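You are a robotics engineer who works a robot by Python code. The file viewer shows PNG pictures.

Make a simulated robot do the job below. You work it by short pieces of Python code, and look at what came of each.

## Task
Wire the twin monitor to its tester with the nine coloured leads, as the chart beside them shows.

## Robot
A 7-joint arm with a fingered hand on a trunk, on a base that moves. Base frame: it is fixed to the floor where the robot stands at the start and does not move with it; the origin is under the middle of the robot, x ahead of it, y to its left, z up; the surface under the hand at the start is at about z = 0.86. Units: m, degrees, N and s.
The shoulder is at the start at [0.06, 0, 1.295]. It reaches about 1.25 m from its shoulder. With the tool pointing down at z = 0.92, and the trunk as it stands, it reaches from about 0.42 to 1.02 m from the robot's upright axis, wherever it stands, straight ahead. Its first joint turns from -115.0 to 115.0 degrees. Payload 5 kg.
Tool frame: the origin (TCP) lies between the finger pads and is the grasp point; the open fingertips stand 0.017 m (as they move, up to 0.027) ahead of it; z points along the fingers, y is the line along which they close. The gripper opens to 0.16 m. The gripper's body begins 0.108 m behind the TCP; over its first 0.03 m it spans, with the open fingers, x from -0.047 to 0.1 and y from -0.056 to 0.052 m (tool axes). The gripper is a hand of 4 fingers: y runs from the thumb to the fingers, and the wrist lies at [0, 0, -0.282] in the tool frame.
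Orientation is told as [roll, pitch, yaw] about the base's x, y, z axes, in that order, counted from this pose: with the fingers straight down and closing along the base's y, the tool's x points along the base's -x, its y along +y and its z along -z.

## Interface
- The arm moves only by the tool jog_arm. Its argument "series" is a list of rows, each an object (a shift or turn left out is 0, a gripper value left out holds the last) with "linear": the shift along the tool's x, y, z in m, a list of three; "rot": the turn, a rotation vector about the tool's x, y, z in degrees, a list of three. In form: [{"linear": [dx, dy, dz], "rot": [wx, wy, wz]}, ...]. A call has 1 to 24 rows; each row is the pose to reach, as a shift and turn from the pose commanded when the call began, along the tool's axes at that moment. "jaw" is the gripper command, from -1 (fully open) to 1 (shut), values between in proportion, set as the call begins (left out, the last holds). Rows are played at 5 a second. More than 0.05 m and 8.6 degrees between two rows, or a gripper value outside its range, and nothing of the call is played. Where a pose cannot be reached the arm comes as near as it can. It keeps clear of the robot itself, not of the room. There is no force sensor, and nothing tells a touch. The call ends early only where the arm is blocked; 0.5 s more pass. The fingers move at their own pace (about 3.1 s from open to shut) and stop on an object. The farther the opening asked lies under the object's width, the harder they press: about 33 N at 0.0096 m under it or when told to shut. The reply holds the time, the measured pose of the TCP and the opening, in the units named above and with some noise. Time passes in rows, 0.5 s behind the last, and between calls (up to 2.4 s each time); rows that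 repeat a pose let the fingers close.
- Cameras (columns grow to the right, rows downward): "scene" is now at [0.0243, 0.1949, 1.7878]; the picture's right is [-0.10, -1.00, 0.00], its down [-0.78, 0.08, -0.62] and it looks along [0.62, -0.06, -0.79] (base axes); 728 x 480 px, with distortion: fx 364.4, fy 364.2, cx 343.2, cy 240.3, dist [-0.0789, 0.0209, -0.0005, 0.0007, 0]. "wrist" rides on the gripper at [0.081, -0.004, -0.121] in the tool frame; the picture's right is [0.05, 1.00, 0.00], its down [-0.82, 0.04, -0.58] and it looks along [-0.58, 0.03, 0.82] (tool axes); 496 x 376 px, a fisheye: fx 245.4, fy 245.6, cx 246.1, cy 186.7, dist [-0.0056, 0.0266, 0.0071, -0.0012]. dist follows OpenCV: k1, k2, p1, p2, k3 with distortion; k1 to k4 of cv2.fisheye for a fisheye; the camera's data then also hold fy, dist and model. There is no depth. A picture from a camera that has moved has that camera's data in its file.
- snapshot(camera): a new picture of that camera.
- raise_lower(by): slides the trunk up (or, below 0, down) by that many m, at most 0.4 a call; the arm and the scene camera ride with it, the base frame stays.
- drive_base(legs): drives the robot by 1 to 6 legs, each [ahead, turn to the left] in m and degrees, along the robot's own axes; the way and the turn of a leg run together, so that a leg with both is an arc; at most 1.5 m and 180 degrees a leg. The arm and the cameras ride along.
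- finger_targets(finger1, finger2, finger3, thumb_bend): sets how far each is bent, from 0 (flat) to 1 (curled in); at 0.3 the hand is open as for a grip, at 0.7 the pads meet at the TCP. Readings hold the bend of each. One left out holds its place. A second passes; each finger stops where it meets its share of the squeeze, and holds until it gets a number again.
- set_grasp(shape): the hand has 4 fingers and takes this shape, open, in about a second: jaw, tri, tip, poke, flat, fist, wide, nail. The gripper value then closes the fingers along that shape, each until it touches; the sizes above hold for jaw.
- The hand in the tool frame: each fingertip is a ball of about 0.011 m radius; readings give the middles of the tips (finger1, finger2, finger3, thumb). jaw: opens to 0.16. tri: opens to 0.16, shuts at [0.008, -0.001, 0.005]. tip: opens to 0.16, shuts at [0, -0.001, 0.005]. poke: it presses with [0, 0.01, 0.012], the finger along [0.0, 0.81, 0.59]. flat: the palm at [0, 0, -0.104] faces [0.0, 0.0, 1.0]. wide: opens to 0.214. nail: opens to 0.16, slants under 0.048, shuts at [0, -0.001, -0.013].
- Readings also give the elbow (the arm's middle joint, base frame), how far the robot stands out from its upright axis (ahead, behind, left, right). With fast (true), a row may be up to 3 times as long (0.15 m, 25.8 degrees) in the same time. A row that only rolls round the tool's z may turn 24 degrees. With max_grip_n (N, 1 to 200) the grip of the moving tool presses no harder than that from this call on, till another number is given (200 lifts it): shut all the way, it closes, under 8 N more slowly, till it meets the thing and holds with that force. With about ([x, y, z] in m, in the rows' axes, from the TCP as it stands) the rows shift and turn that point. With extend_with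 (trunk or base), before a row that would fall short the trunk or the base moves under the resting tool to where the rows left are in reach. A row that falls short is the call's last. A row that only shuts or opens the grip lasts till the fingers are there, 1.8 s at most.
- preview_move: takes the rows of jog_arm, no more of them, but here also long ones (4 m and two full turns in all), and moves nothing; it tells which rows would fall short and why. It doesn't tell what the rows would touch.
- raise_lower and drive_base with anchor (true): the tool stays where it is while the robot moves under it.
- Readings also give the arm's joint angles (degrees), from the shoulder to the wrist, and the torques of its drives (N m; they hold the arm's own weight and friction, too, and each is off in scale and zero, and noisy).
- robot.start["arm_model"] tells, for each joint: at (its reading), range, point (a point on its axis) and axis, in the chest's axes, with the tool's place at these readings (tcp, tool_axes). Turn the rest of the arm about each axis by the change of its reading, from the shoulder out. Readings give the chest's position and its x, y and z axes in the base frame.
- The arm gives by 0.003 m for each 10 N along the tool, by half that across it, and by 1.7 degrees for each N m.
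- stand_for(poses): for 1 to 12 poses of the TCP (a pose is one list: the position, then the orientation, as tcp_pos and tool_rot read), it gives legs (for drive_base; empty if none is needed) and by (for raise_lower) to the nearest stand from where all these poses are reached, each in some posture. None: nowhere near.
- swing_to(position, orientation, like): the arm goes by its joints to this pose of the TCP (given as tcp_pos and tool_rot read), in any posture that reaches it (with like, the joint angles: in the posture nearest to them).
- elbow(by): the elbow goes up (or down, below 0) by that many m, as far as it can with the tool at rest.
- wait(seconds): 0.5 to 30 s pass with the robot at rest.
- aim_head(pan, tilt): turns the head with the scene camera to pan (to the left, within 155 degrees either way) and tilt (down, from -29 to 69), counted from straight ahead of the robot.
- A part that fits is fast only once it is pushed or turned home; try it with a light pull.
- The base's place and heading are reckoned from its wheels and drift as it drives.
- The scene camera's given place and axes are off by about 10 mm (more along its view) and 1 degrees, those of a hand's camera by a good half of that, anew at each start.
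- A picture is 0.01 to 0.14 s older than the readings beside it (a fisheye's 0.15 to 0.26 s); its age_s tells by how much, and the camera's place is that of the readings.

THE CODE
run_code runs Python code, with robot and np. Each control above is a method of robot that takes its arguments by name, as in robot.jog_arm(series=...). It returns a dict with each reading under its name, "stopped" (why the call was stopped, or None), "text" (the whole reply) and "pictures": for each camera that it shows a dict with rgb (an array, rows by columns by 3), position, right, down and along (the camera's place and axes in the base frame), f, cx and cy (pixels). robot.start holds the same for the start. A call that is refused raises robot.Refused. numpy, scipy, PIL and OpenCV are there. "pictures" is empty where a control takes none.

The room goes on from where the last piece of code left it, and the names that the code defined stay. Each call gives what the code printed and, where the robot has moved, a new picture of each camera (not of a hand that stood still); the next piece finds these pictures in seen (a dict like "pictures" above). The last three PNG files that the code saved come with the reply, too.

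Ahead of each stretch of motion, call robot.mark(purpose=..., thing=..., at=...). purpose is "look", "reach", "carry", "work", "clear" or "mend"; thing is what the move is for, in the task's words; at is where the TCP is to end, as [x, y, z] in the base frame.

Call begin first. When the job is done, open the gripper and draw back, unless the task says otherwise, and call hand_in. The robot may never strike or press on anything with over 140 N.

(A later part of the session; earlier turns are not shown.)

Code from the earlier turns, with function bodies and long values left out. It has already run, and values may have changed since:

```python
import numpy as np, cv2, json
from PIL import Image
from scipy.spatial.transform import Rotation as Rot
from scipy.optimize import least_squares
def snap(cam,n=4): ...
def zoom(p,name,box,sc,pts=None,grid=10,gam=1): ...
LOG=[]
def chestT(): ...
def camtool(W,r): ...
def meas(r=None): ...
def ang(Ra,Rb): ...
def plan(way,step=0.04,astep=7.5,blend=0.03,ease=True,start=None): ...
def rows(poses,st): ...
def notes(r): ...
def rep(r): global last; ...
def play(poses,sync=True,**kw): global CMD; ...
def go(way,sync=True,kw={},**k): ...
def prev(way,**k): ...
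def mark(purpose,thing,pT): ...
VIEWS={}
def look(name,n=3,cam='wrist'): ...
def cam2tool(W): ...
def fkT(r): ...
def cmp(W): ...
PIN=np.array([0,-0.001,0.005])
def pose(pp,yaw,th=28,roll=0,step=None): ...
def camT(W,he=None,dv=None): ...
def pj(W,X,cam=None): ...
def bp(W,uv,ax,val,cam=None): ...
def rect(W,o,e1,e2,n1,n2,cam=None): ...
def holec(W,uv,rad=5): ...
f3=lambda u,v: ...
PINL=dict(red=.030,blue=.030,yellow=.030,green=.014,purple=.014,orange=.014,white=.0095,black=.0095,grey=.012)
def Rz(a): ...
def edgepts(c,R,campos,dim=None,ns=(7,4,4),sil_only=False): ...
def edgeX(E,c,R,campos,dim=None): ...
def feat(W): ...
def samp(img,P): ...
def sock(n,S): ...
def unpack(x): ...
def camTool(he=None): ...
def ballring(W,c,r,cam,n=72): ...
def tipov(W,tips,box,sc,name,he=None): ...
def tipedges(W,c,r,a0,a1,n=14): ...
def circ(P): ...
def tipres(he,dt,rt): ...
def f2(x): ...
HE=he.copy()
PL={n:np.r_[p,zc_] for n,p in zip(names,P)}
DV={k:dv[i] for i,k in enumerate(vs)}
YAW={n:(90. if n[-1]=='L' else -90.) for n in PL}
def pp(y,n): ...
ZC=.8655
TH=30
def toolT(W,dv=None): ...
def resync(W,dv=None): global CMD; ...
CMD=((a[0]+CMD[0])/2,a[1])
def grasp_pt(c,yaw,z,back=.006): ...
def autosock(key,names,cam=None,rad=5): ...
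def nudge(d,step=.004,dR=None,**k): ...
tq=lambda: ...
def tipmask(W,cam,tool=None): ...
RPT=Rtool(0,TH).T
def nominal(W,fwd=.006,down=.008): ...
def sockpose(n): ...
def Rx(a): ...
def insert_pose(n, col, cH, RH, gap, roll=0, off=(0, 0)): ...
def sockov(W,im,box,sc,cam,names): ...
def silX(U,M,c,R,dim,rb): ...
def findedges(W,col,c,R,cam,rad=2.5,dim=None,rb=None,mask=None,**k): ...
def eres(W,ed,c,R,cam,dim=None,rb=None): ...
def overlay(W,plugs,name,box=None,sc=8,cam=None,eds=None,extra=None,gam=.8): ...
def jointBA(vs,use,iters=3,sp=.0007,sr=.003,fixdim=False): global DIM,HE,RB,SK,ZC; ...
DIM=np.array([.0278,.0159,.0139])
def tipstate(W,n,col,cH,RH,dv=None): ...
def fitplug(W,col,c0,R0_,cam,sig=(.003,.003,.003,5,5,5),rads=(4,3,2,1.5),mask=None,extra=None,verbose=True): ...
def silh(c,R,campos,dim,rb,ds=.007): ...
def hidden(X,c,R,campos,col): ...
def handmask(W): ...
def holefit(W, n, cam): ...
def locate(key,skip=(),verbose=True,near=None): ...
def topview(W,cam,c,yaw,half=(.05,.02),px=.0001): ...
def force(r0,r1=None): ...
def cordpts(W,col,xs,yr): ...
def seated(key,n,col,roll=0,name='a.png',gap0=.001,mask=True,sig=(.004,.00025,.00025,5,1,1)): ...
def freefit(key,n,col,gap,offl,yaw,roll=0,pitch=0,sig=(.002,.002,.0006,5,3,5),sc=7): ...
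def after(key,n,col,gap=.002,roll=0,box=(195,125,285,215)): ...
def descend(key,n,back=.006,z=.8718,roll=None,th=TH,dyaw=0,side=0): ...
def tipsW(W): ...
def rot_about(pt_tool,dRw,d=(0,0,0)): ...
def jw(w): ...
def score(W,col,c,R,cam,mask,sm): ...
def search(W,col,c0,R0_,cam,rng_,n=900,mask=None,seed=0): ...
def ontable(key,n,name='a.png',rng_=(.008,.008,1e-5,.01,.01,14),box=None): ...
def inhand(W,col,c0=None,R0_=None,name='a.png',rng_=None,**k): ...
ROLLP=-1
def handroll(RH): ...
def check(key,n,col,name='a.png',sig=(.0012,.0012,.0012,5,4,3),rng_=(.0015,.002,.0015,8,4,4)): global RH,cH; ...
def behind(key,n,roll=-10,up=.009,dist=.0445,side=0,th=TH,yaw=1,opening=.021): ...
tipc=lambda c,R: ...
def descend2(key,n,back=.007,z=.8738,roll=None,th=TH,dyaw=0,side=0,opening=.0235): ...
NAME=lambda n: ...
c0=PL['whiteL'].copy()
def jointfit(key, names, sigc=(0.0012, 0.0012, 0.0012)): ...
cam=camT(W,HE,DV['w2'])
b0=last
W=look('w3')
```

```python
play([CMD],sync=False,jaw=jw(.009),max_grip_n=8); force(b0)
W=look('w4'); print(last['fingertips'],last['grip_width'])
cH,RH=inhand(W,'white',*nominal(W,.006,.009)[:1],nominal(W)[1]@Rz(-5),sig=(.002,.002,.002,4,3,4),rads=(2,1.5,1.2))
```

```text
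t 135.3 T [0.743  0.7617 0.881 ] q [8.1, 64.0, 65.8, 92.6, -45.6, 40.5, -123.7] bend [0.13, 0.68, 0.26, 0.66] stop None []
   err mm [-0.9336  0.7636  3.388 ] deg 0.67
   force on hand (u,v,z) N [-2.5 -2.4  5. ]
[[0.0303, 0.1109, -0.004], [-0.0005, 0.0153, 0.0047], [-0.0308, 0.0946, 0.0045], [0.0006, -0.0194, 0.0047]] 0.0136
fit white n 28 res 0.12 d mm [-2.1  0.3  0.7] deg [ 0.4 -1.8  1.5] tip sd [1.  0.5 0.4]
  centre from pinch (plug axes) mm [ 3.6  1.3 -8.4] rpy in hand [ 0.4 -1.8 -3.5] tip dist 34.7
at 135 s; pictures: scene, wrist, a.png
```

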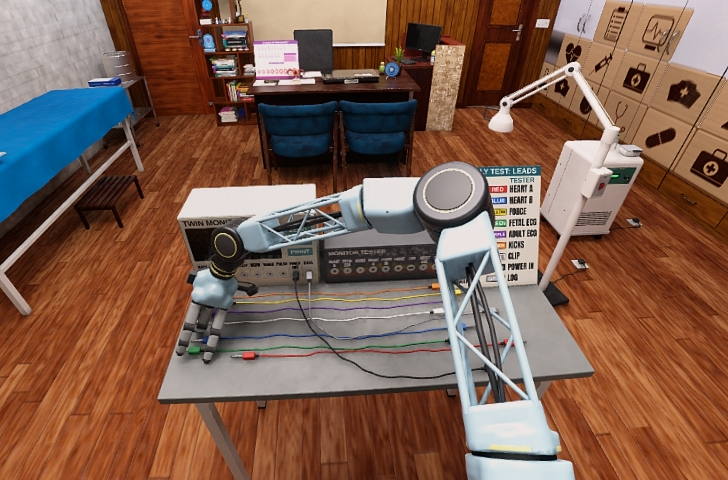

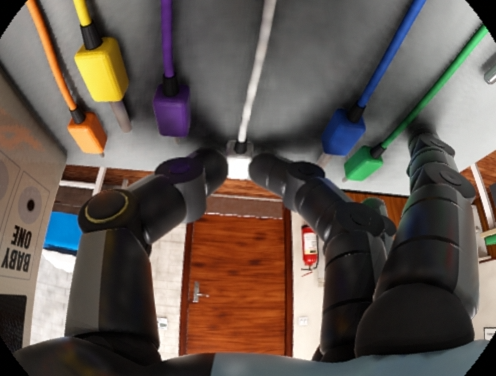

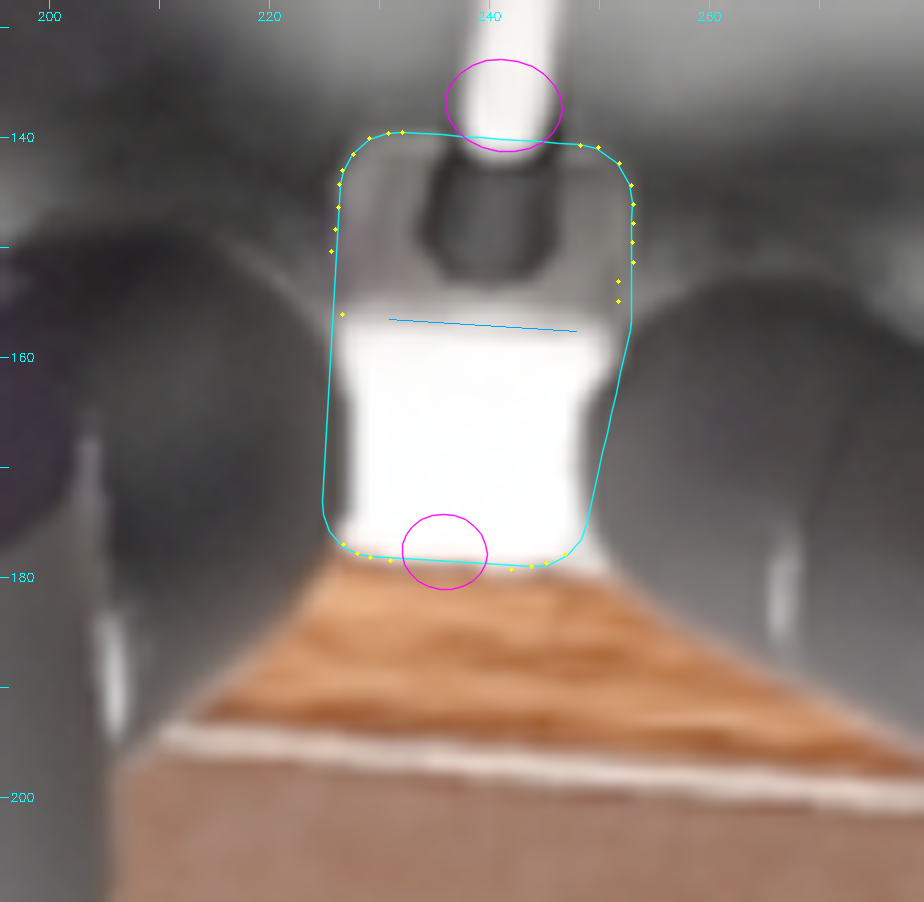

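```python
for r in LOG: print(r['time_s'],r.get('shape'),r['bend'],r['grip_width'],round((r['fingertips'][1][1]-r['fingertips'][3][1])*1000,1))
print(last['text'])
```

```text
0.9 tip [0.03, 0.3, 0.03, 0.25] 0.16 183.0
4.0 tip [0.02, 0.63, 0.02, 0.62] 0.0296 52.5
5.3 fingers [0.01, 0.62, 0.4, 0.62] 0.1426 56.7
12.6 fingers [0.0, 0.62, 1.0, 0.62] 0.1434 56.3
15.6 fingers [0.0, 0.62, 1.0, 0.62] 0.1434 56.3
16.6 fingers [0.0, 0.62, 1.0, 0.62] 0.1434 56.3
17.8 fingers [0.0, 0.62, 1.0, 0.62] 0.1434 56.3
20.8 fingers [0.0, 0.62, 1.0, 0.62] 0.1434 56.3
23.5 fingers [0.0, 0.62, 1.0, 0.62] 0.1434 56.3
26.6 fingers [0.0, 0.62, 1.0, 0.62] 0.1434 56.3
28.1 fingers [0.0, 0.62, 1.0, 0.62] 0.1434 56.3
28.8 fingers [0.0, 0.62, 1.0, 0.62] 0.1415 54.0
30.1 fingers [0.0, 0.65, 1.0, 0.68] 0.1316 37.0
31.7 fingers [0.0, 0.63, 1.0, 0.7] 0.1262 34.5
35.9 fingers [0.0, 0.63, 1.0, 0.7] 0.1259 34.5
37.8 fingers [0.0, 0.63, 1.0, 0.7] 0.1259 34.5
38.8 fingers [0.0, 0.67, 1.0, 0.7] 0.1216 23.1
39.3 fingers [0.0, 0.67, 1.0, 0.35] 0.1204 23.2
40.5 fingers [0.0, 0.62, 1.0, 0.62] 0.1428 55.1
42.2 fingers [0.0, 0.62, 1.0, 0.62] 0.1422 54.6
43.7 fingers [0.0, 0.62, 1.0, 0.63] 0.142 53.8
44.7 fingers [0.0, 0.69, 1.0, 0.68] 0.137 34.8
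46.7 fingers [0.0, 0.7, 1.0, 0.68] 0.1387 34.5
48.2 fingers [0.0, 0.7, 1.0, 0.68] 0.1387 34.5
49.5 fingers [0.0, 0.7, 1.0, 0.68] 0.1387 34.5
50.7 fingers [0.0, 0.7, 1.0, 0.68] 0.1385 32.9
51.5 fingers [0.0, 0.7, 1.0, 0.68] 0.1386 32.9
52.7 fingers [0.0, 0.65, 1.0, 0.62] 0.1474 53.5
53.8 fingers [0.0, 0.65, 1.0, 0.63] 0.1418 47.2
55.1 fingers [0.0, 0.64, 1.0, 0.71] 0.1259 32.6
56.4 fingers [0.0, 0.64, 1.0, 0.7] 0.125 33.8
57.4 fingers [0.0, 0.63, 1.0, 0.7] 0.1238 33.2
58.2 fingers [0.0, 0.63, 1.0, 0.7] 0.1239 33.2
59.3 fingers [0.0, 0.61, 1.0, 0.65] 0.1368 52.1
60.8 fingers [0.0, 0.61, 1.0, 0.65] 0.1368 52.1
62.1 fingers [0.0, 0.66, 1.0, 0.69] 0.1293 32.2
63.6 fingers [0.0, 0.68, 1.0, 0.7] 0.1324 33.7
65.0 fingers [0.0, 0.68, 1.0, 0.7] 0.1331 33.9
65.9 fingers [0.0, 0.7, 1.0, 0.65] 0.1331 31.8
67.1 fingers [0.0, 0.64, 1.0, 0.64] 0.1383 47.2
68.4 fingers [0.0, 0.64, 1.0, 0.64] 0.1378 45.9
69.7 fingers [0.0, 0.69, 1.0, 0.69] 0.1292 28.2
71.2 fingers [0.0, 0.69, 1.0, 0.69] 0.1298 28.4
72.1 fingers [0.0, 0.69, 1.0, 0.7] 0.1298 28.9
73.1 fingers [0.0, 0.64, 1.0, 0.65] 0.1378 47.3
75.3 fingers [0.0, 0.64, 1.0, 0.65] 0.1373 46.6
76.5 fingers [0.0, 0.67, 1.0, 0.68] 0.1312 33.7
77.3 fingers [0.0, 0.67, 1.0, 0.68] 0.1303 33.6
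77.8 fingers [0.0, 0.67, 1.0, 0.68] 0.1302 33.6
78.9 fingers [0.0, 0.63, 1.0, 0.63] 0.1411 51.9
83.8 fingers [0.0, 0.63, 1.0, 0.63] 0.1412 51.9
85.3 fingers [0.0, 0.63, 1.0, 0.64] 0.1405 51.7
86.6 fingers [0.0, 0.7, 1.0, 0.61] 0.1384 36.0
87.6 fingers [0.0, 0.66, 1.0, 0.65] 0.1382 41.4
88.5 fingers [0.0, 0.67, 1.0, 0.66] 0.1393 41.9
89.2 fingers [0.0, 0.67, 1.0, 0.67] 0.139 40.7
90.3 fingers [0.0, 0.7, 1.0, 0.62] 0.1469 44.5
91.8 fingers [0.0, 0.7, 1.0, 0.64] 0.1439 40.0
92.7 nail [0.01, 0.31, 0.11, 0.31] 0.1591 177.8
95.8 nail [0.02, 0.68, 0.02, 0.53] 0.0285 50.3
96.7 tip [0.02, 0.31, 0.02, 0.32] 0.1585 175.0
102.4 tip [0.02, 0.64, 0.01, 0.64] 0.025 48.9
103.6 tip [0.02, 0.64, 0.01, 0.64] 0.0246 47.9
105.1 tip [0.15, 0.67, 0.14, 0.68] 0.0107 33.8
106.8 tip [0.11, 0.67, 0.14, 0.67] 0.0112 36.2
111.6 tip [0.12, 0.67, 0.16, 0.67] 0.013 36.2
112.3 tip [0.12, 0.67, 0.16, 0.67] 0.013 36.2
113.6 tip [0.1, 0.67, 0.15, 0.67] 0.013 34.2
116.3 tip [0.03, 0.65, 0.05, 0.65] 0.0213 42.4
117.9 tip [0.03, 0.69, 0.01, 0.69] 0.0039 27.3
118.8 tip [0.02, 0.65, 0.01, 0.65] 0.0209 43.5
120.5 tip [0.05, 0.66, 0.02, 0.66] 0.0148 36.3
122.0 tip [0.13, 0.7, 0.17, 0.68] 0.006 25.7
124.4 tip [0.15, 0.7, 0.15, 0.69] 0.0049 25.6
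126.0 tip [0.26, 0.7, 0.27, 0.69] 0.0051 22.6
127.1 tip [0.28, 0.7, 0.27, 0.69] 0.0035 24.0
131.8 tip [0.02, 0.65, 0.01, 0.65] 0.02 43.2
133.3 tip [0.02, 0.64, 0.01, 0.64] 0.0239 47.7
133.9 tip [0.04, 0.68, 0.04, 0.65] 0.0188 36.2
134.6 tip [0.11, 0.68, 0.16, 0.66] 0.0155 34.4
135.3 tip [0.13, 0.68, 0.26, 0.66] 0.0136 34.7
time_s: 135.3
tcp_pos: [0.9985, 0.3676, 0.881]
tool_rot: [-0.4, -29.9, 71.3]
grip_width: 0.0136
shape: tip
bend: [0.13, 0.68, 0.26, 0.66]
fingertips: [[0.0303, 0.1109, -0.004], [-0.0005, 0.0153, 0.0047], [-0.0308, 0.0946, 0.0045], [0.0006, -0.0194, 0.0047]]
joint angles: [8.1, 64.0, 65.8, 92.6, -45.6, 40.5, -123.7]
joint torques: [-2.61, -26.4, 15.53, -8.03, -0.15, -0.78, -0.21]
elbow: [0.6333, -0.061, 1.2838]
joints allow a turn about the tool's z of: [330.0, -60.0]
trunk travel left (down, up): [-0.437, 0.553]
robot x, y, heading: [0.1791, 0.1826, -25.2]
stands out: [0.743, 0.31, 0.552, 0.35]
chest position: [0.1773, 0.1812, 1.0818]
chest axes: [[0.9046, -0.4263, 0.0001], [0.4263, 0.9046, 0.0], [-0.0001, 0.0001, 1.0]]
head pan, tilt: [-5.0, 38.0]
at 135 s; pictures: none, as the robot has not moved
```

```python
mark('mend','white lead, monitor plug',CMD[0])
play([CMD],sync=False,jaw=jw(.025),max_grip_n=30); force(b0)
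W=look('w5'); jointfit('w5',['purpleL','blueL','greenL','yellowL','orangeL']); ontable('w5','whiteL',rng_=(.002,.002,1e-5,.01,.01,5));
```

```text
t 136.8 T [0.7436 0.7596 0.8817] q [8.1, 64.0, 65.9, 92.6, -45.6, 40.6, -123.8] bend [0.12, 0.65, 0.26, 0.64] stop None []
   err mm [-0.3003 -1.261   4.088 ] deg 0.66
   force on hand (u,v,z) N [-1.6 -1.5  3.8]
dv [ 0.8 -1.7 -1.3 -2.2 -0.5 -0. ]
fit white n 49 res 0.17 d mm [-0.4 -0.3  0.2] deg [ 0.7 -0.8  1.2] tip sd [0.8 0.2 0.4]
   whiteL [0.7454 0.7689 0.865 ] 92.3 pinch [0.7457 0.7625 0.8746] tool-CMD [ 1.  -1.   1.4] 0.68
at 137 s; pictures: scene, wrist, a.png
```

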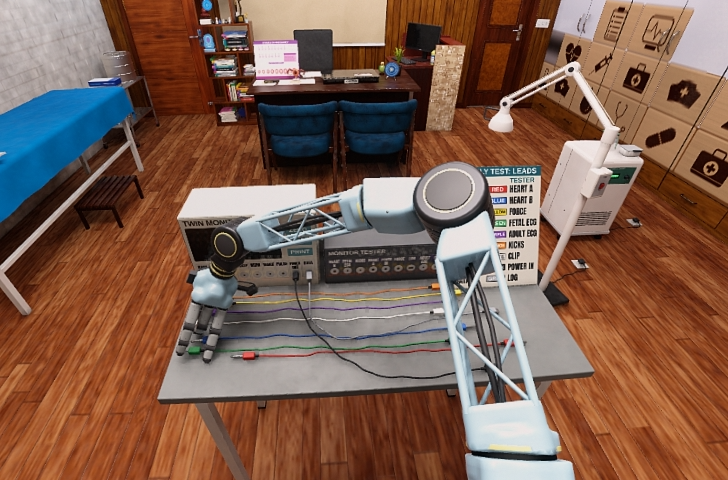

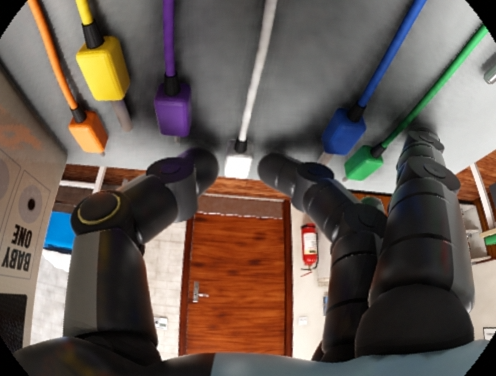

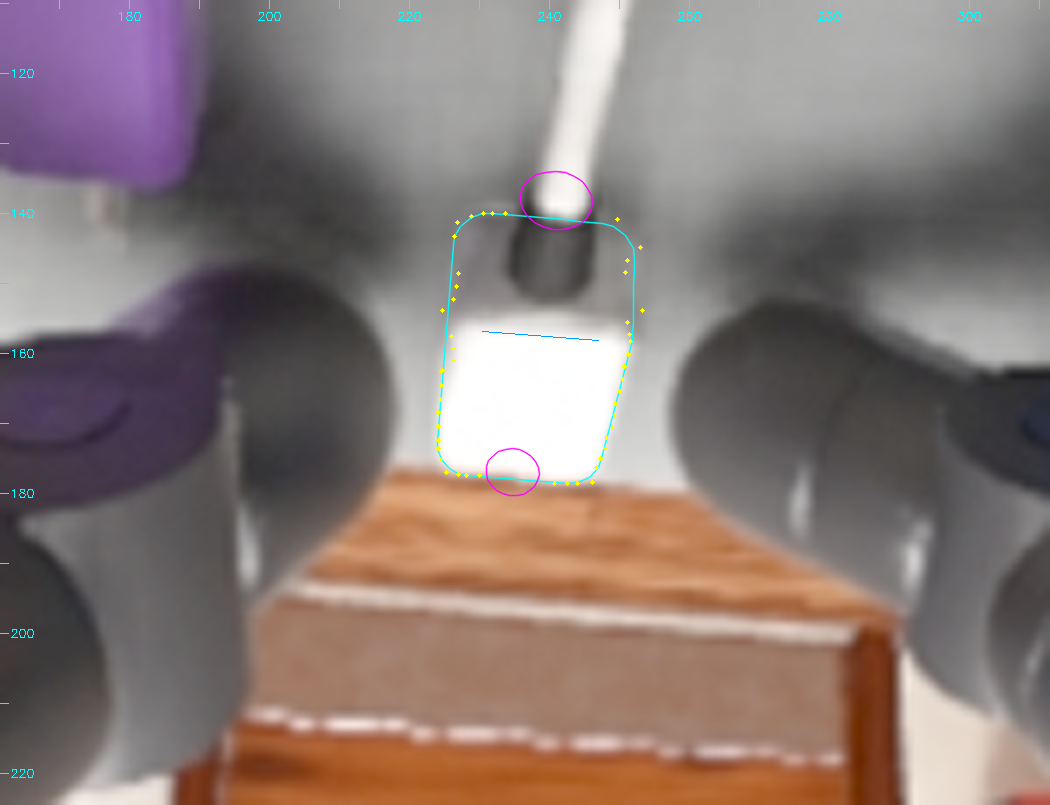

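```python
yw=YAW['whiteL']+10; g=grasp_pt(PL['whiteL'],YAW['whiteL'],.8720,.0082)-np.array([.001,-.001,0])
play([pose(g+[0,.001,.0025],yw-3,TH,2.5),pose(g,yw,TH,2.5)],sync=False,jaw=jw(.0215)); force(b0)
W=look('w6'); print(last['fingertips']); jointfit('w6',['purpleL','blueL','greenL','yellowL','orangeL']); ontable('w6','whiteL',rng_=(.002,.002,1e-5,.01,.01,3));
```

```text
t 137.7 T [0.7458 0.7587 0.8788] q [8.2, 67.8, 68.7, 88.3, -43.4, 47.5, -131.5] bend [0.03, 0.65, 0.02, 0.65] stop None []
   err mm [ 1.3458 -0.4099  2.4304] deg 0.51
   force on hand (u,v,z) N [0.8 1.2 4.1]
[[0.0295, 0.1223, -0.0128], [-0.0001, 0.0206, 0.0061], [-0.0296, 0.124, -0.0142], [-0.0003, -0.0227, 0.0035]]
dv [-0.1 -1.3 -2.   0.7  2.4 -3.2]
fit white n 43 res 0.13 d mm [-1.1 -0.2  0.8] deg [-0.  -0.8 -2.7] tip sd [0.7 0.2 0.4]
   whiteL [0.7467 0.7678 0.8657] 92.9 pinch [0.7471 0.7611 0.8737] tool-CMD [ 2.4 -0.7  1.7] 0.39
at 138 s; pictures: scene, wrist, a.png
```

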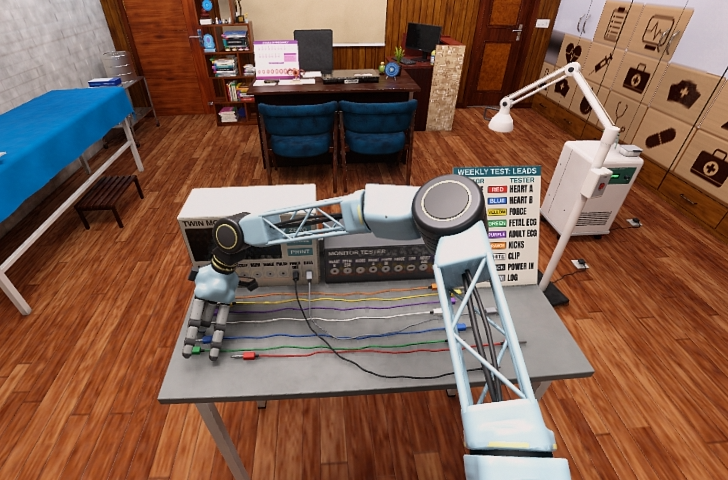

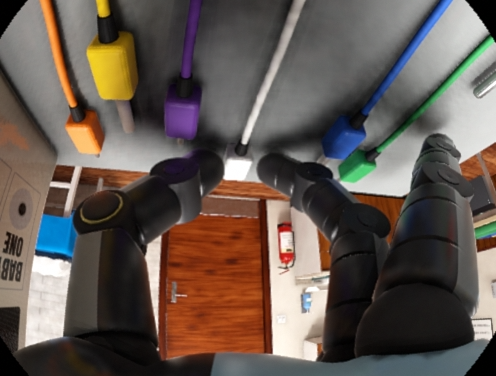

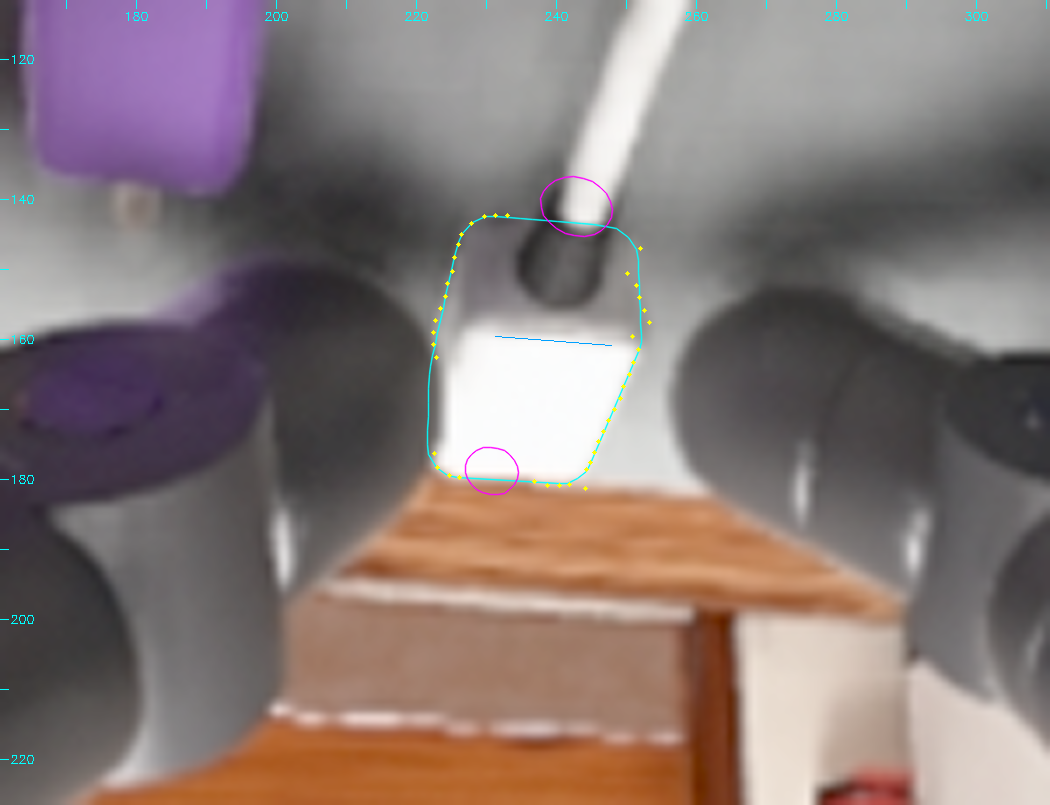

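```python
mark('reach','white lead, monitor plug',CMD[0])
play([(CMD[0]+[-.001,-.0005,.0012],CMD[1])],sync=False,jaw=1,max_grip_n=5); force(b0)
W=look('w7'); print(last['fingertips'],last['grip_width'])
c_,R_=nominal(W,.007,.009); cH,RH=inhand(W,'white',c_,R_@Rz(-7)@Rx(-2.5),sig=(.002,.002,.002,4,3,4),rads=(2.5,2,1.5,1.2))
```

```text
t 138.4 T [0.7453 0.7582 0.8807] q [8.3, 67.5, 68.7, 88.6, -43.5, 47.2, -131.3] bend [0.03, 0.67, 0.02, 0.67] stop None []
   err mm [ 1.8001 -0.3918  3.1304] deg 0.61
   force on hand (u,v,z) N [3.2 1.4 4.5]
[[0.0303, 0.1211, -0.0117], [-0.0005, 0.0171, 0.0067], [-0.0296, 0.124, -0.0142], [-0.0001, -0.0192, 0.0043]] 0.0099
fit white n 32 res 0.09 d mm [-1.4 -1.4  1.6] deg [-0.2  0.7 -2.4] tip sd [1.  0.3 0.4]
  centre from pinch (plug axes) mm [ 5.2  0.8 -7.4] rpy in hand [-2.8  0.6 -9.5] tip dist 36.3
at 138 s; pictures: scene, wrist, a.png
```

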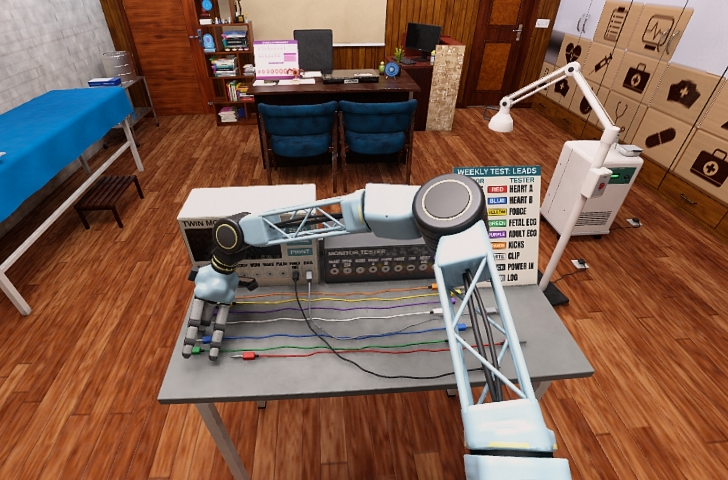

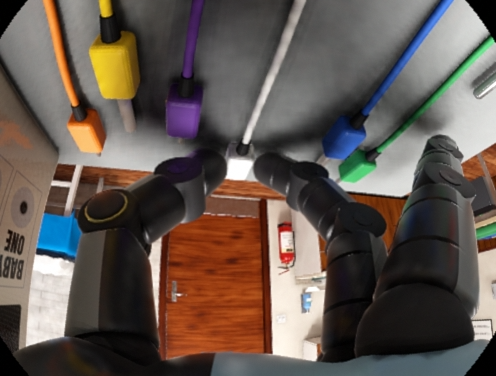

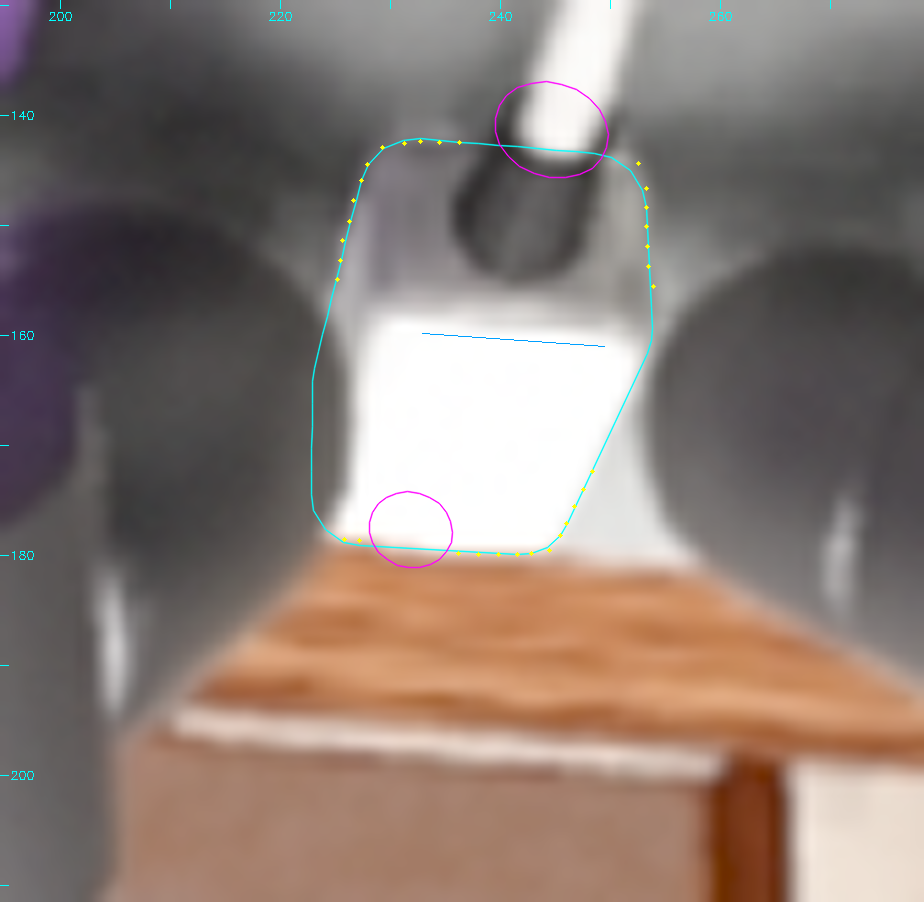

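```python
W=look('w8'); r_=robot.snapshot(camera='wrist'); print({k:r_[k] for k in r_ if k not in('pictures',)})
zoom(W,'a.png',(195,120,285,210),10,gam=.8)
```

```text
{'stopped': None, 'text': 'taken', 'taken': ''}
at 138 s; pictures: a.png
```

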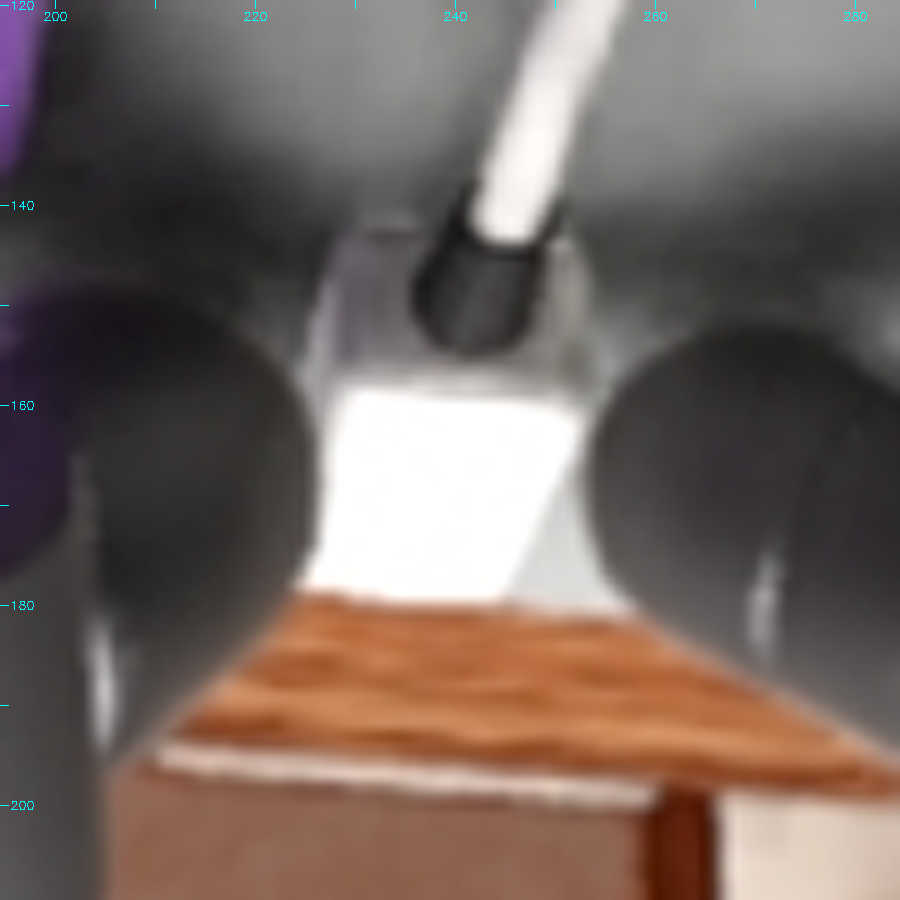

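```python
def carry_way(n,col,hroll,gap=.012,mid=None,lift=.022):
    tgt=insert_pose(n,col,cH,RH,gap,roll=hroll+handroll(RH)); s,_=sockpose(n)
    p,R=CMD; pin=p+R@PIN; tp=tgt[0]+tgt[1]@PIN
    yaw0=Rot.from_matrix(R@RPT.T).as_euler('xyz',degrees=True)[2]; yaw1=Rot.from_matrix(tgt[1]@RPT.T).as_euler('xyz',degrees=True)[2]
    way=[(p+[0,0,lift*.4],R,.005),(p+[0,0,lift],R,.012)]
    if mid is None: mid=[(np.r_[min(pin[0],tp[0]-.035)*.4+(tp[0]-.035)*.6,pin[1]*.35+tp[1]*.65,tp[2]+.008],yaw0*.3+yaw1*.7)]
    for q,y in mid: way.append(pose(q,y,TH,0,step=.03))
    way+=[(tgt[0]+[-.015,0,.002],tgt[1],.025),(tgt[0],tgt[1],.008)]
    return way
way=carry_way('M6','white',-15); prev(way)
mark('carry','white lead, monitor plug',way[-1][0])
play([CMD,CMD]+plan(way),sync=False)
check('w9','M6','white')
```

```text
20 rows
every row is in reach
fingertips at the last pose, as now bent (base frame): [[0.988, 0.261, 0.889], [0.994, 0.154, 0.913], [1.041, 0.257, 0.918], [0.983, 0.122, 0.925]]
t 143.3 T [0.8293 0.5517 0.9237] q [-24.2, 33.6, 10.8, 104.8, -58.8, 34.5, -22.9] bend [0.16, 0.67, 0.15, 0.67] stop None []
   err mm [-0.3921 -0.0742  1.1422] deg 0.2
locate ['M5', 'T0', 'T1', 'T2'] dv [ 0.1 -0.   0.1  0.6 -0.3 -0.1] res px 0.02
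tool-CMD [ 0.2 -1.3  0. ] 0.24 tips [[0.0308, 0.108, -0.0026], [0.0001, 0.0156, 0.0073], [-0.0303, 0.1085, -0.003], [-0.0001, -0.0192, 0.0043]]
fit white n 28 res 0.1 d mm [-0.1 -0.3  0.5] deg [-1.4 -1.8 -0.7] tip sd [0.8 0.3 0.4]
  centre from pinch (plug axes) mm [ 4.6  1.8 -7.9] rpy in hand [-3.2 -2.2 -8.8] tip dist 34.8
tip - socket (in,left,up) mm [-12.1  -0.7   0.2] roll,pitch,yaw [-18.2  -2.4   1.5] body gap 21.6
at 143 s; pictures: scene, wrist, a.png
```

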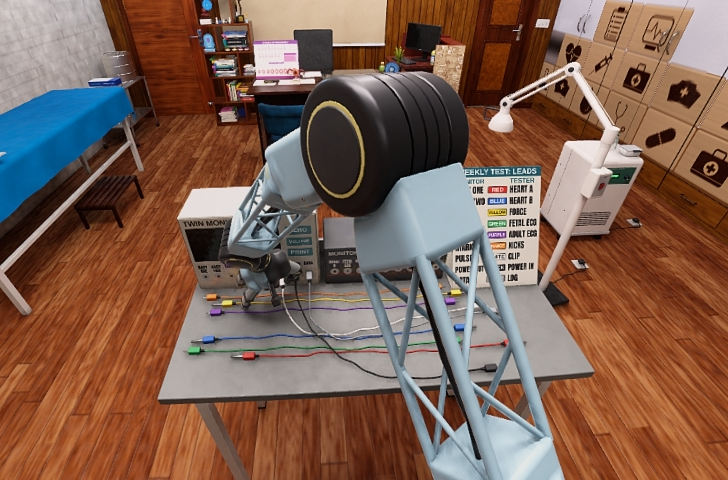

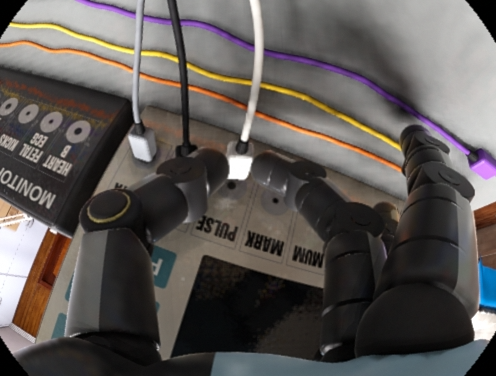

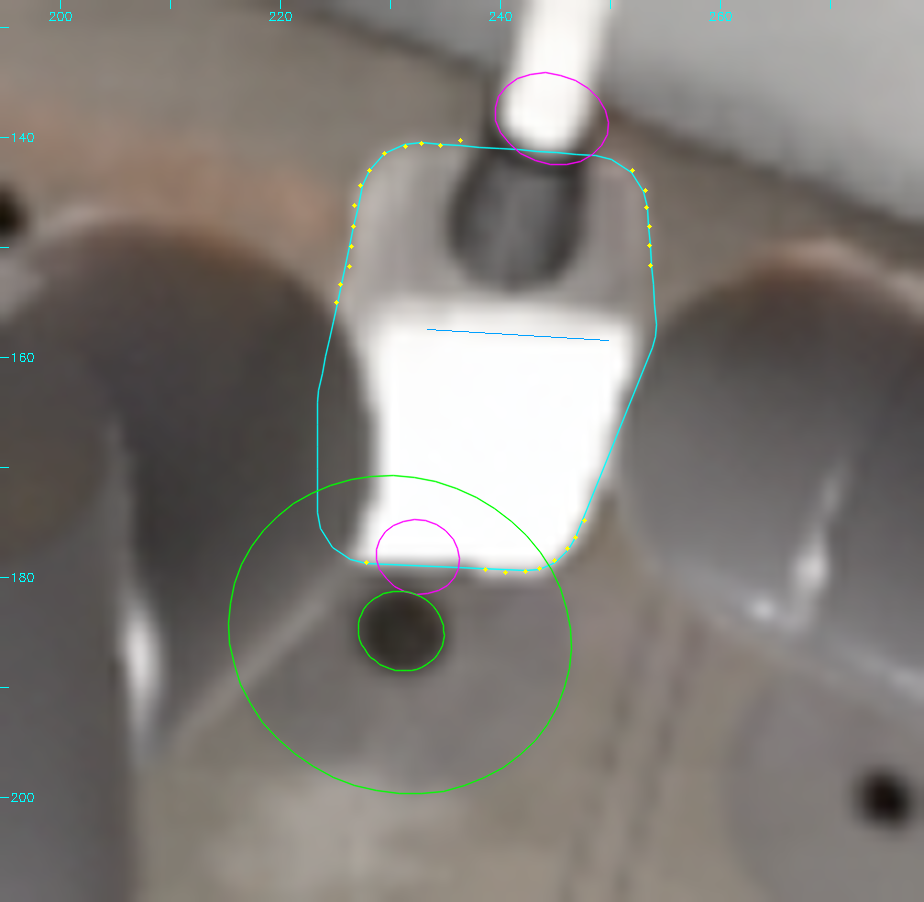

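```python
W=VIEWS['w8']; dv=jointfit('w8',['purpleL','blueL','greenL','yellowL','orangeL']); cam=camT(W,HE,dv); tp,tR=toolT(W,dv)
for sz in(.00005,.003):
    c,R,ed=fitplug(W,'white',np.r_[.7465,.769,ZC],Rz(92.5),cam,sig=(.004,.003,sz,.5,.5,5),mask=tipmask(W,None),rads=(2,1.5,1.2)); print(c, 'from pinch',(R.T@(c-tp-tR@PIN)*1000).round(1), 'dist',np.linalg.norm(c-cam[0]))
# same comparison for the coloured plugs (free depth vs. table height)
for key in('w1','w8'):
  W=VIEWS[key]; cam=camT(W,HE,DV[key])
  for n in('purpleL','blueL','greenL','orangeL'):
    c,R,ed=fitplug(W,n[:-1],PL[n],Rz(YAW[n]),cam,sig=(.004,.004,.004,.5,.5,5),mask=tipmask(W,None),rads=(2,1.5,1.2),verbose=False); print(key,n,((c-PL[n])*1000).round(1))
for key in('w1','w2','w5','w6'):
    W=VIEWS[key]; cam=camT(W,HE,DV[key])
    c,R,ed=fitplug(W,'white',np.r_[.746,.769,ZC],Rz(91),cam,sig=(.004,.004,.004,.5,.5,5),mask=tipmask(W,None),rads=(2,1.5,1.2),verbose=False); print(key,c)
```

```text
dv [ 1.9 -1.3 -1.7  1.6  0.5 -0.6]
fit white n 31 res 0.24 d mm [0.  0.5 0. ] deg [-0.1 -0.3  0.5] tip sd [0.2 0.3 0.2]
[0.746  0.769  0.8649] from pinch [ 8.4  1.2 -9.5] dist 0.15904393499405448
fit white n 31 res 0.12 d mm [-2.4 -0.   1.4] deg [-0.1  0.2  0.1] tip sd [0.8 0.3 0.4]
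[0.7466 0.7666 0.8663] from pinch [ 6.1  0.8 -8.1] dist 0.1562456478953373
w1 purpleL [ 0.   0.1 -0.1]
w1 blueL [ 0. -0.  0.]
w1 greenL [-0.   0.1 -0. ]
w1 orangeL [-0.2 -0.2  0.2]
w8 purpleL [-0.2 -1.1  1.1]
w8 blueL [ 0.4 -0.3  0.5]
w8 greenL [ 2.8 -2.6  1.4]
w8 orangeL [-0.1  0.   0. ]
w1 [0.7462 0.7686 0.8654]
w2 [0.7461 0.7688 0.8652]
w5 [0.7456 0.7682 0.8655]
w6 [0.7469 0.7669 0.8662]
at 143 s; pictures: none, as the robot has not moved
```

```python
ray=cH-camTool()[0]; ray/=np.linalg.norm(ray); cW=cH+.002*ray
RW=RH@Rot.from_euler('y',.8,degrees=True).as_matrix()
def slide(key,n,col,c,R,depth,hroll=None,off=(0,0),step=.003,pre=.004):
    resync(VIEWS[key],DV[key]); s,Rs_=sockpose(n)
    roll=Rot.from_matrix(Rs_.T@CMD[1]@R).as_euler('xyz',degrees=True)[0] if hroll is None else hroll+handroll(R)
    a=insert_pose(n,col,c,R,pre,roll,off); b=insert_pose(n,col,c,R,-depth,roll,off); b0=last
    mark('carry',col+' lead, '+('monitor' if n[0]=='M' else 'tester')+' plug',b[0])
    go([a+(.004,),b+(step,)],sync=False); force(b0); return b0,roll
b0,rl=slide('w9','M6','white',cW,RW,.0085)
im=after('w10','M6','white',gap=.002,roll=rl); Image.fromarray(im).save('a.png')
```

```text
t 145.4 T [0.8487 0.5521 0.9256] q [-22.3, 35.4, 12.5, 100.6, -55.1, 37.0, -27.3] bend [0.08, 0.69, 0.09, 0.68] stop None []
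   err mm [-0.5083  0.3597  0.999 ] deg 0.38
   force on hand (u,v,z) N [-0.1 -1.3 -0.1]
   tool-CMD [ 1.7  0.1 -0.5] pinch-socket [-20.    2.    9.1] [-0.0004, 0.0122, 0.006] [0.0004, -0.016, 0.0026] nsock 3 dv [-0.3 -0.5  0.3 -1.7 -0.2 -1.8]
fit white n 22 res 0.23 d mm [-4.6 -1.1 -0. ] deg [3.2 0.  0.7] tip sd [0.5 0.6 0.5]
   w10 front face (in,left,up) [-6.6 -0.9  0.3] rpy [-14.9   0.2   0.7]
at 146 s; pictures: scene, wrist, a.png
```

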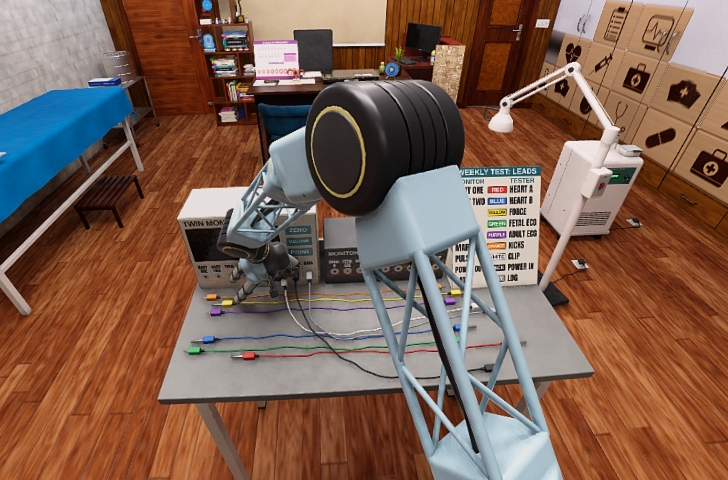

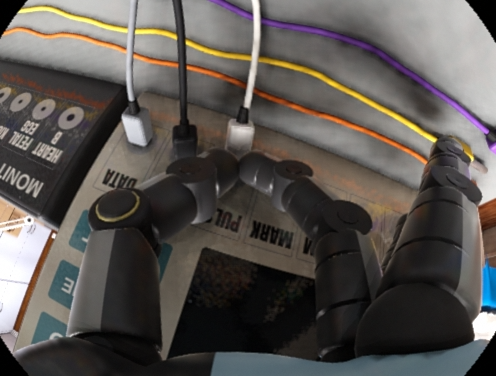

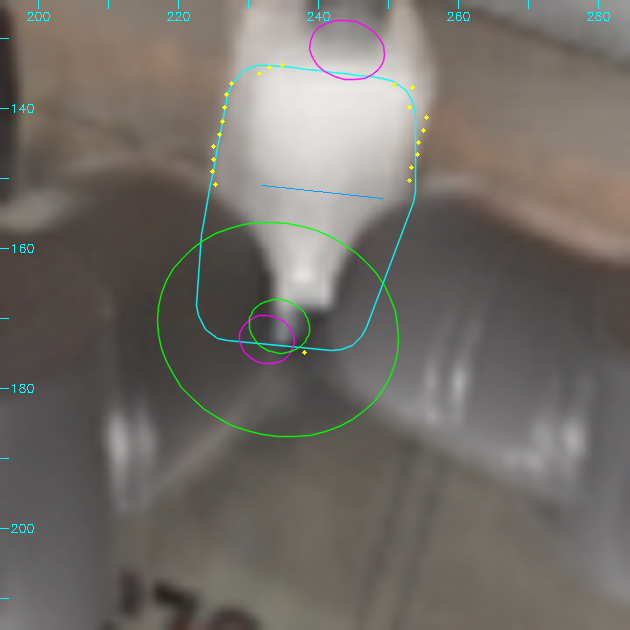

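```python
W=look('w11'); dv=locate('w11',skip=['M6']); zoom(W,'a.png',(195,85,285,195),9,gam=.7)
S=snap('scene',4); zoom(S,'b.png',(240,250,340,320),10)
```

```text
locate ['T0', 'T1', 'T2'] dv [-0.3 -0.5  0.2 -1.6 -0.2 -1.7] res px 0.03
at 146 s; pictures: a.png, b.png
```

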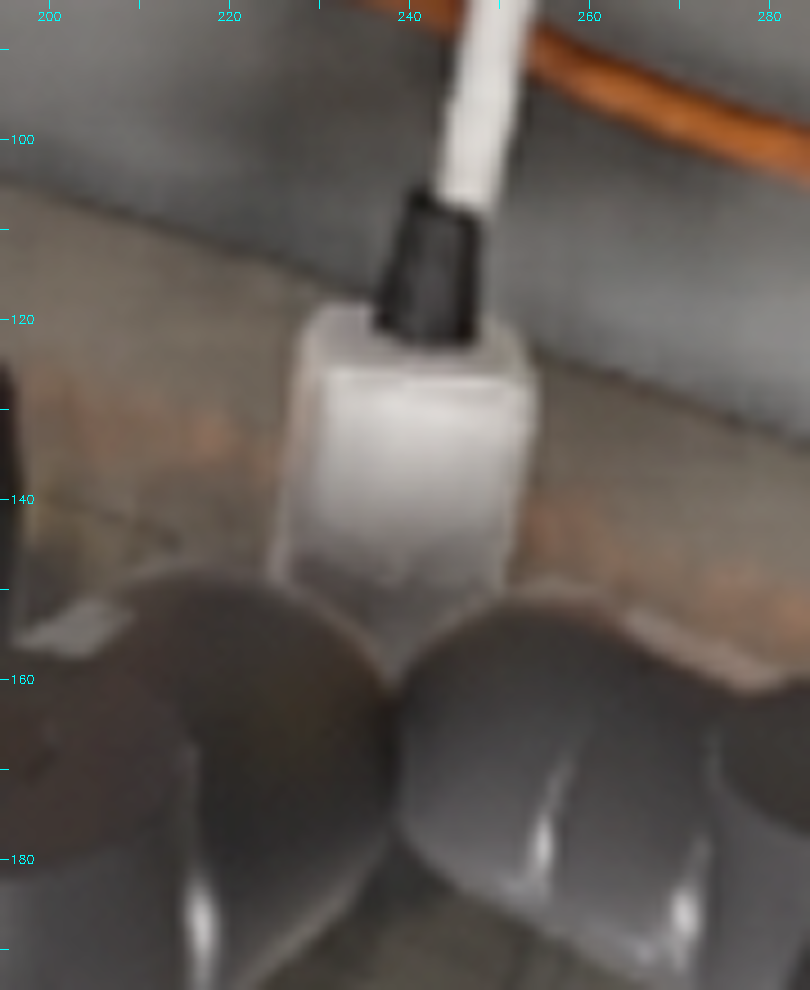

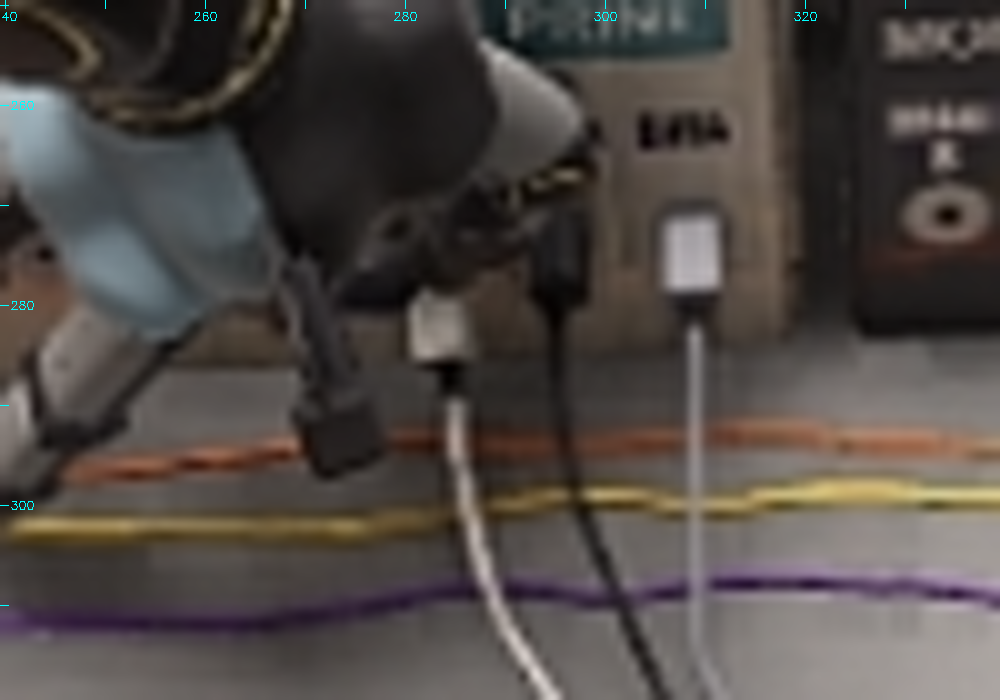

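```python
def hang(key,n,col,pitch=-30,depth=.0025,roll=-15,yaw=0,name='a.png',srch=True):
    W=VIEWS[key]; cam=camT(W,HE,DV[key]); s,Rs_=sockpose(n); m=tipmask(W,None); best=None; sm=cv2.GaussianBlur(feat(W),(0,0),.8)
    def P(x):
        R=Rs_@Rot.from_euler('xyz',x[1:4],degrees=True).as_matrix(); return s+R[:,0]*(x[0]-PINL[col]-DIM[0]/2)+Rs_@[0,x[4],x[5]],R
    x0=np.array([depth,roll,pitch,yaw,0,0]); sg=np.array([.003,8,10,6,.0004,.0006])
    x=x0.copy()
    if srch:
        rs=np.random.RandomState(0); f=lambda x:score(W,col,*P(x),cam,m,sm)-.04*(((x-x0)/sg)**2).sum()
        X=x0+rs.randn(700,6)*sg*.8; sc=np.array([f(x) for x in X])
        for k in(.3,.15,.07):
            top=X[np.argsort(-sc)[:10]]; X=np.r_[top,np.repeat(top,20,0)+rs.randn(200,6)*sg*k]; sc=np.array([f(x) for x in X])
        x=X[sc.argmax()]
    for rad in(2.5,2,1.5):
        ed=findedges(W,col,*P(x),cam,rad=rad,mask=m)
        def F(x): z=eres(W,ed,*P(x),cam)/.4; return np.r_[z/(1+.7*z*z)**.25,(x-x0)/sg]
        x=least_squares(F,x,x_scale=sg).x
    c,R=P(x); root=c-R[:,0]*(DIM[0]/2+.009)
    print('  hang: pin in %.1f mm, roll %.1f pitch %.1f yaw %.1f'%(x[0]*1000,*x[1:4]),'off',(x[4:]*1000).round(1),'cord root - socket',((root-s)*1000).round(1),'n',len(ed[1]))
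    if name: overlay(W,[(col,c,R)],name,None,10,cam,[ed],extra=(cam,[n]),gam=.7)
    return x,root
xh,root=hang('w11','M6','white')
```

```text
hang: pin in 2.2 mm, roll -9.4 pitch -15.0 yaw 7.0 off [-0.1  0.1] cord root - socket [-42.3  -4.8 -11.3] n 35
at 146 s; pictures: a.png
```

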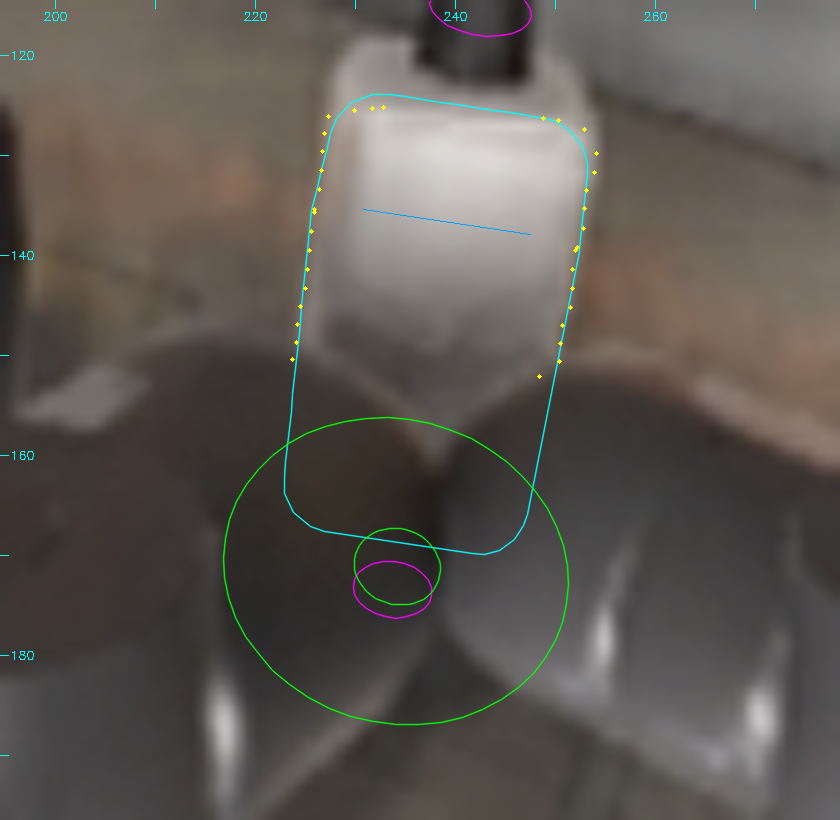

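```python
for p_ in(-26,-32):
    xh,root=hang('w11','M6','white',pitch=p_,yaw=8,roll=-10,srch=False,name='a.png' if p_==-26 else 'b.png')
```

```text
hang: pin in -0.8 mm, roll -11.9 pitch -19.4 yaw 7.6 off [-0.2  0.2] cord root - socket [-44.1  -5.7 -15.4] n 40
  hang: pin in 0.5 mm, roll -17.4 pitch -26.5 yaw 8.5 off [-0.5  0.2] cord root - socket [-40.6  -6.1 -20.2] n 43
at 146 s; pictures: a.png, b.png
```

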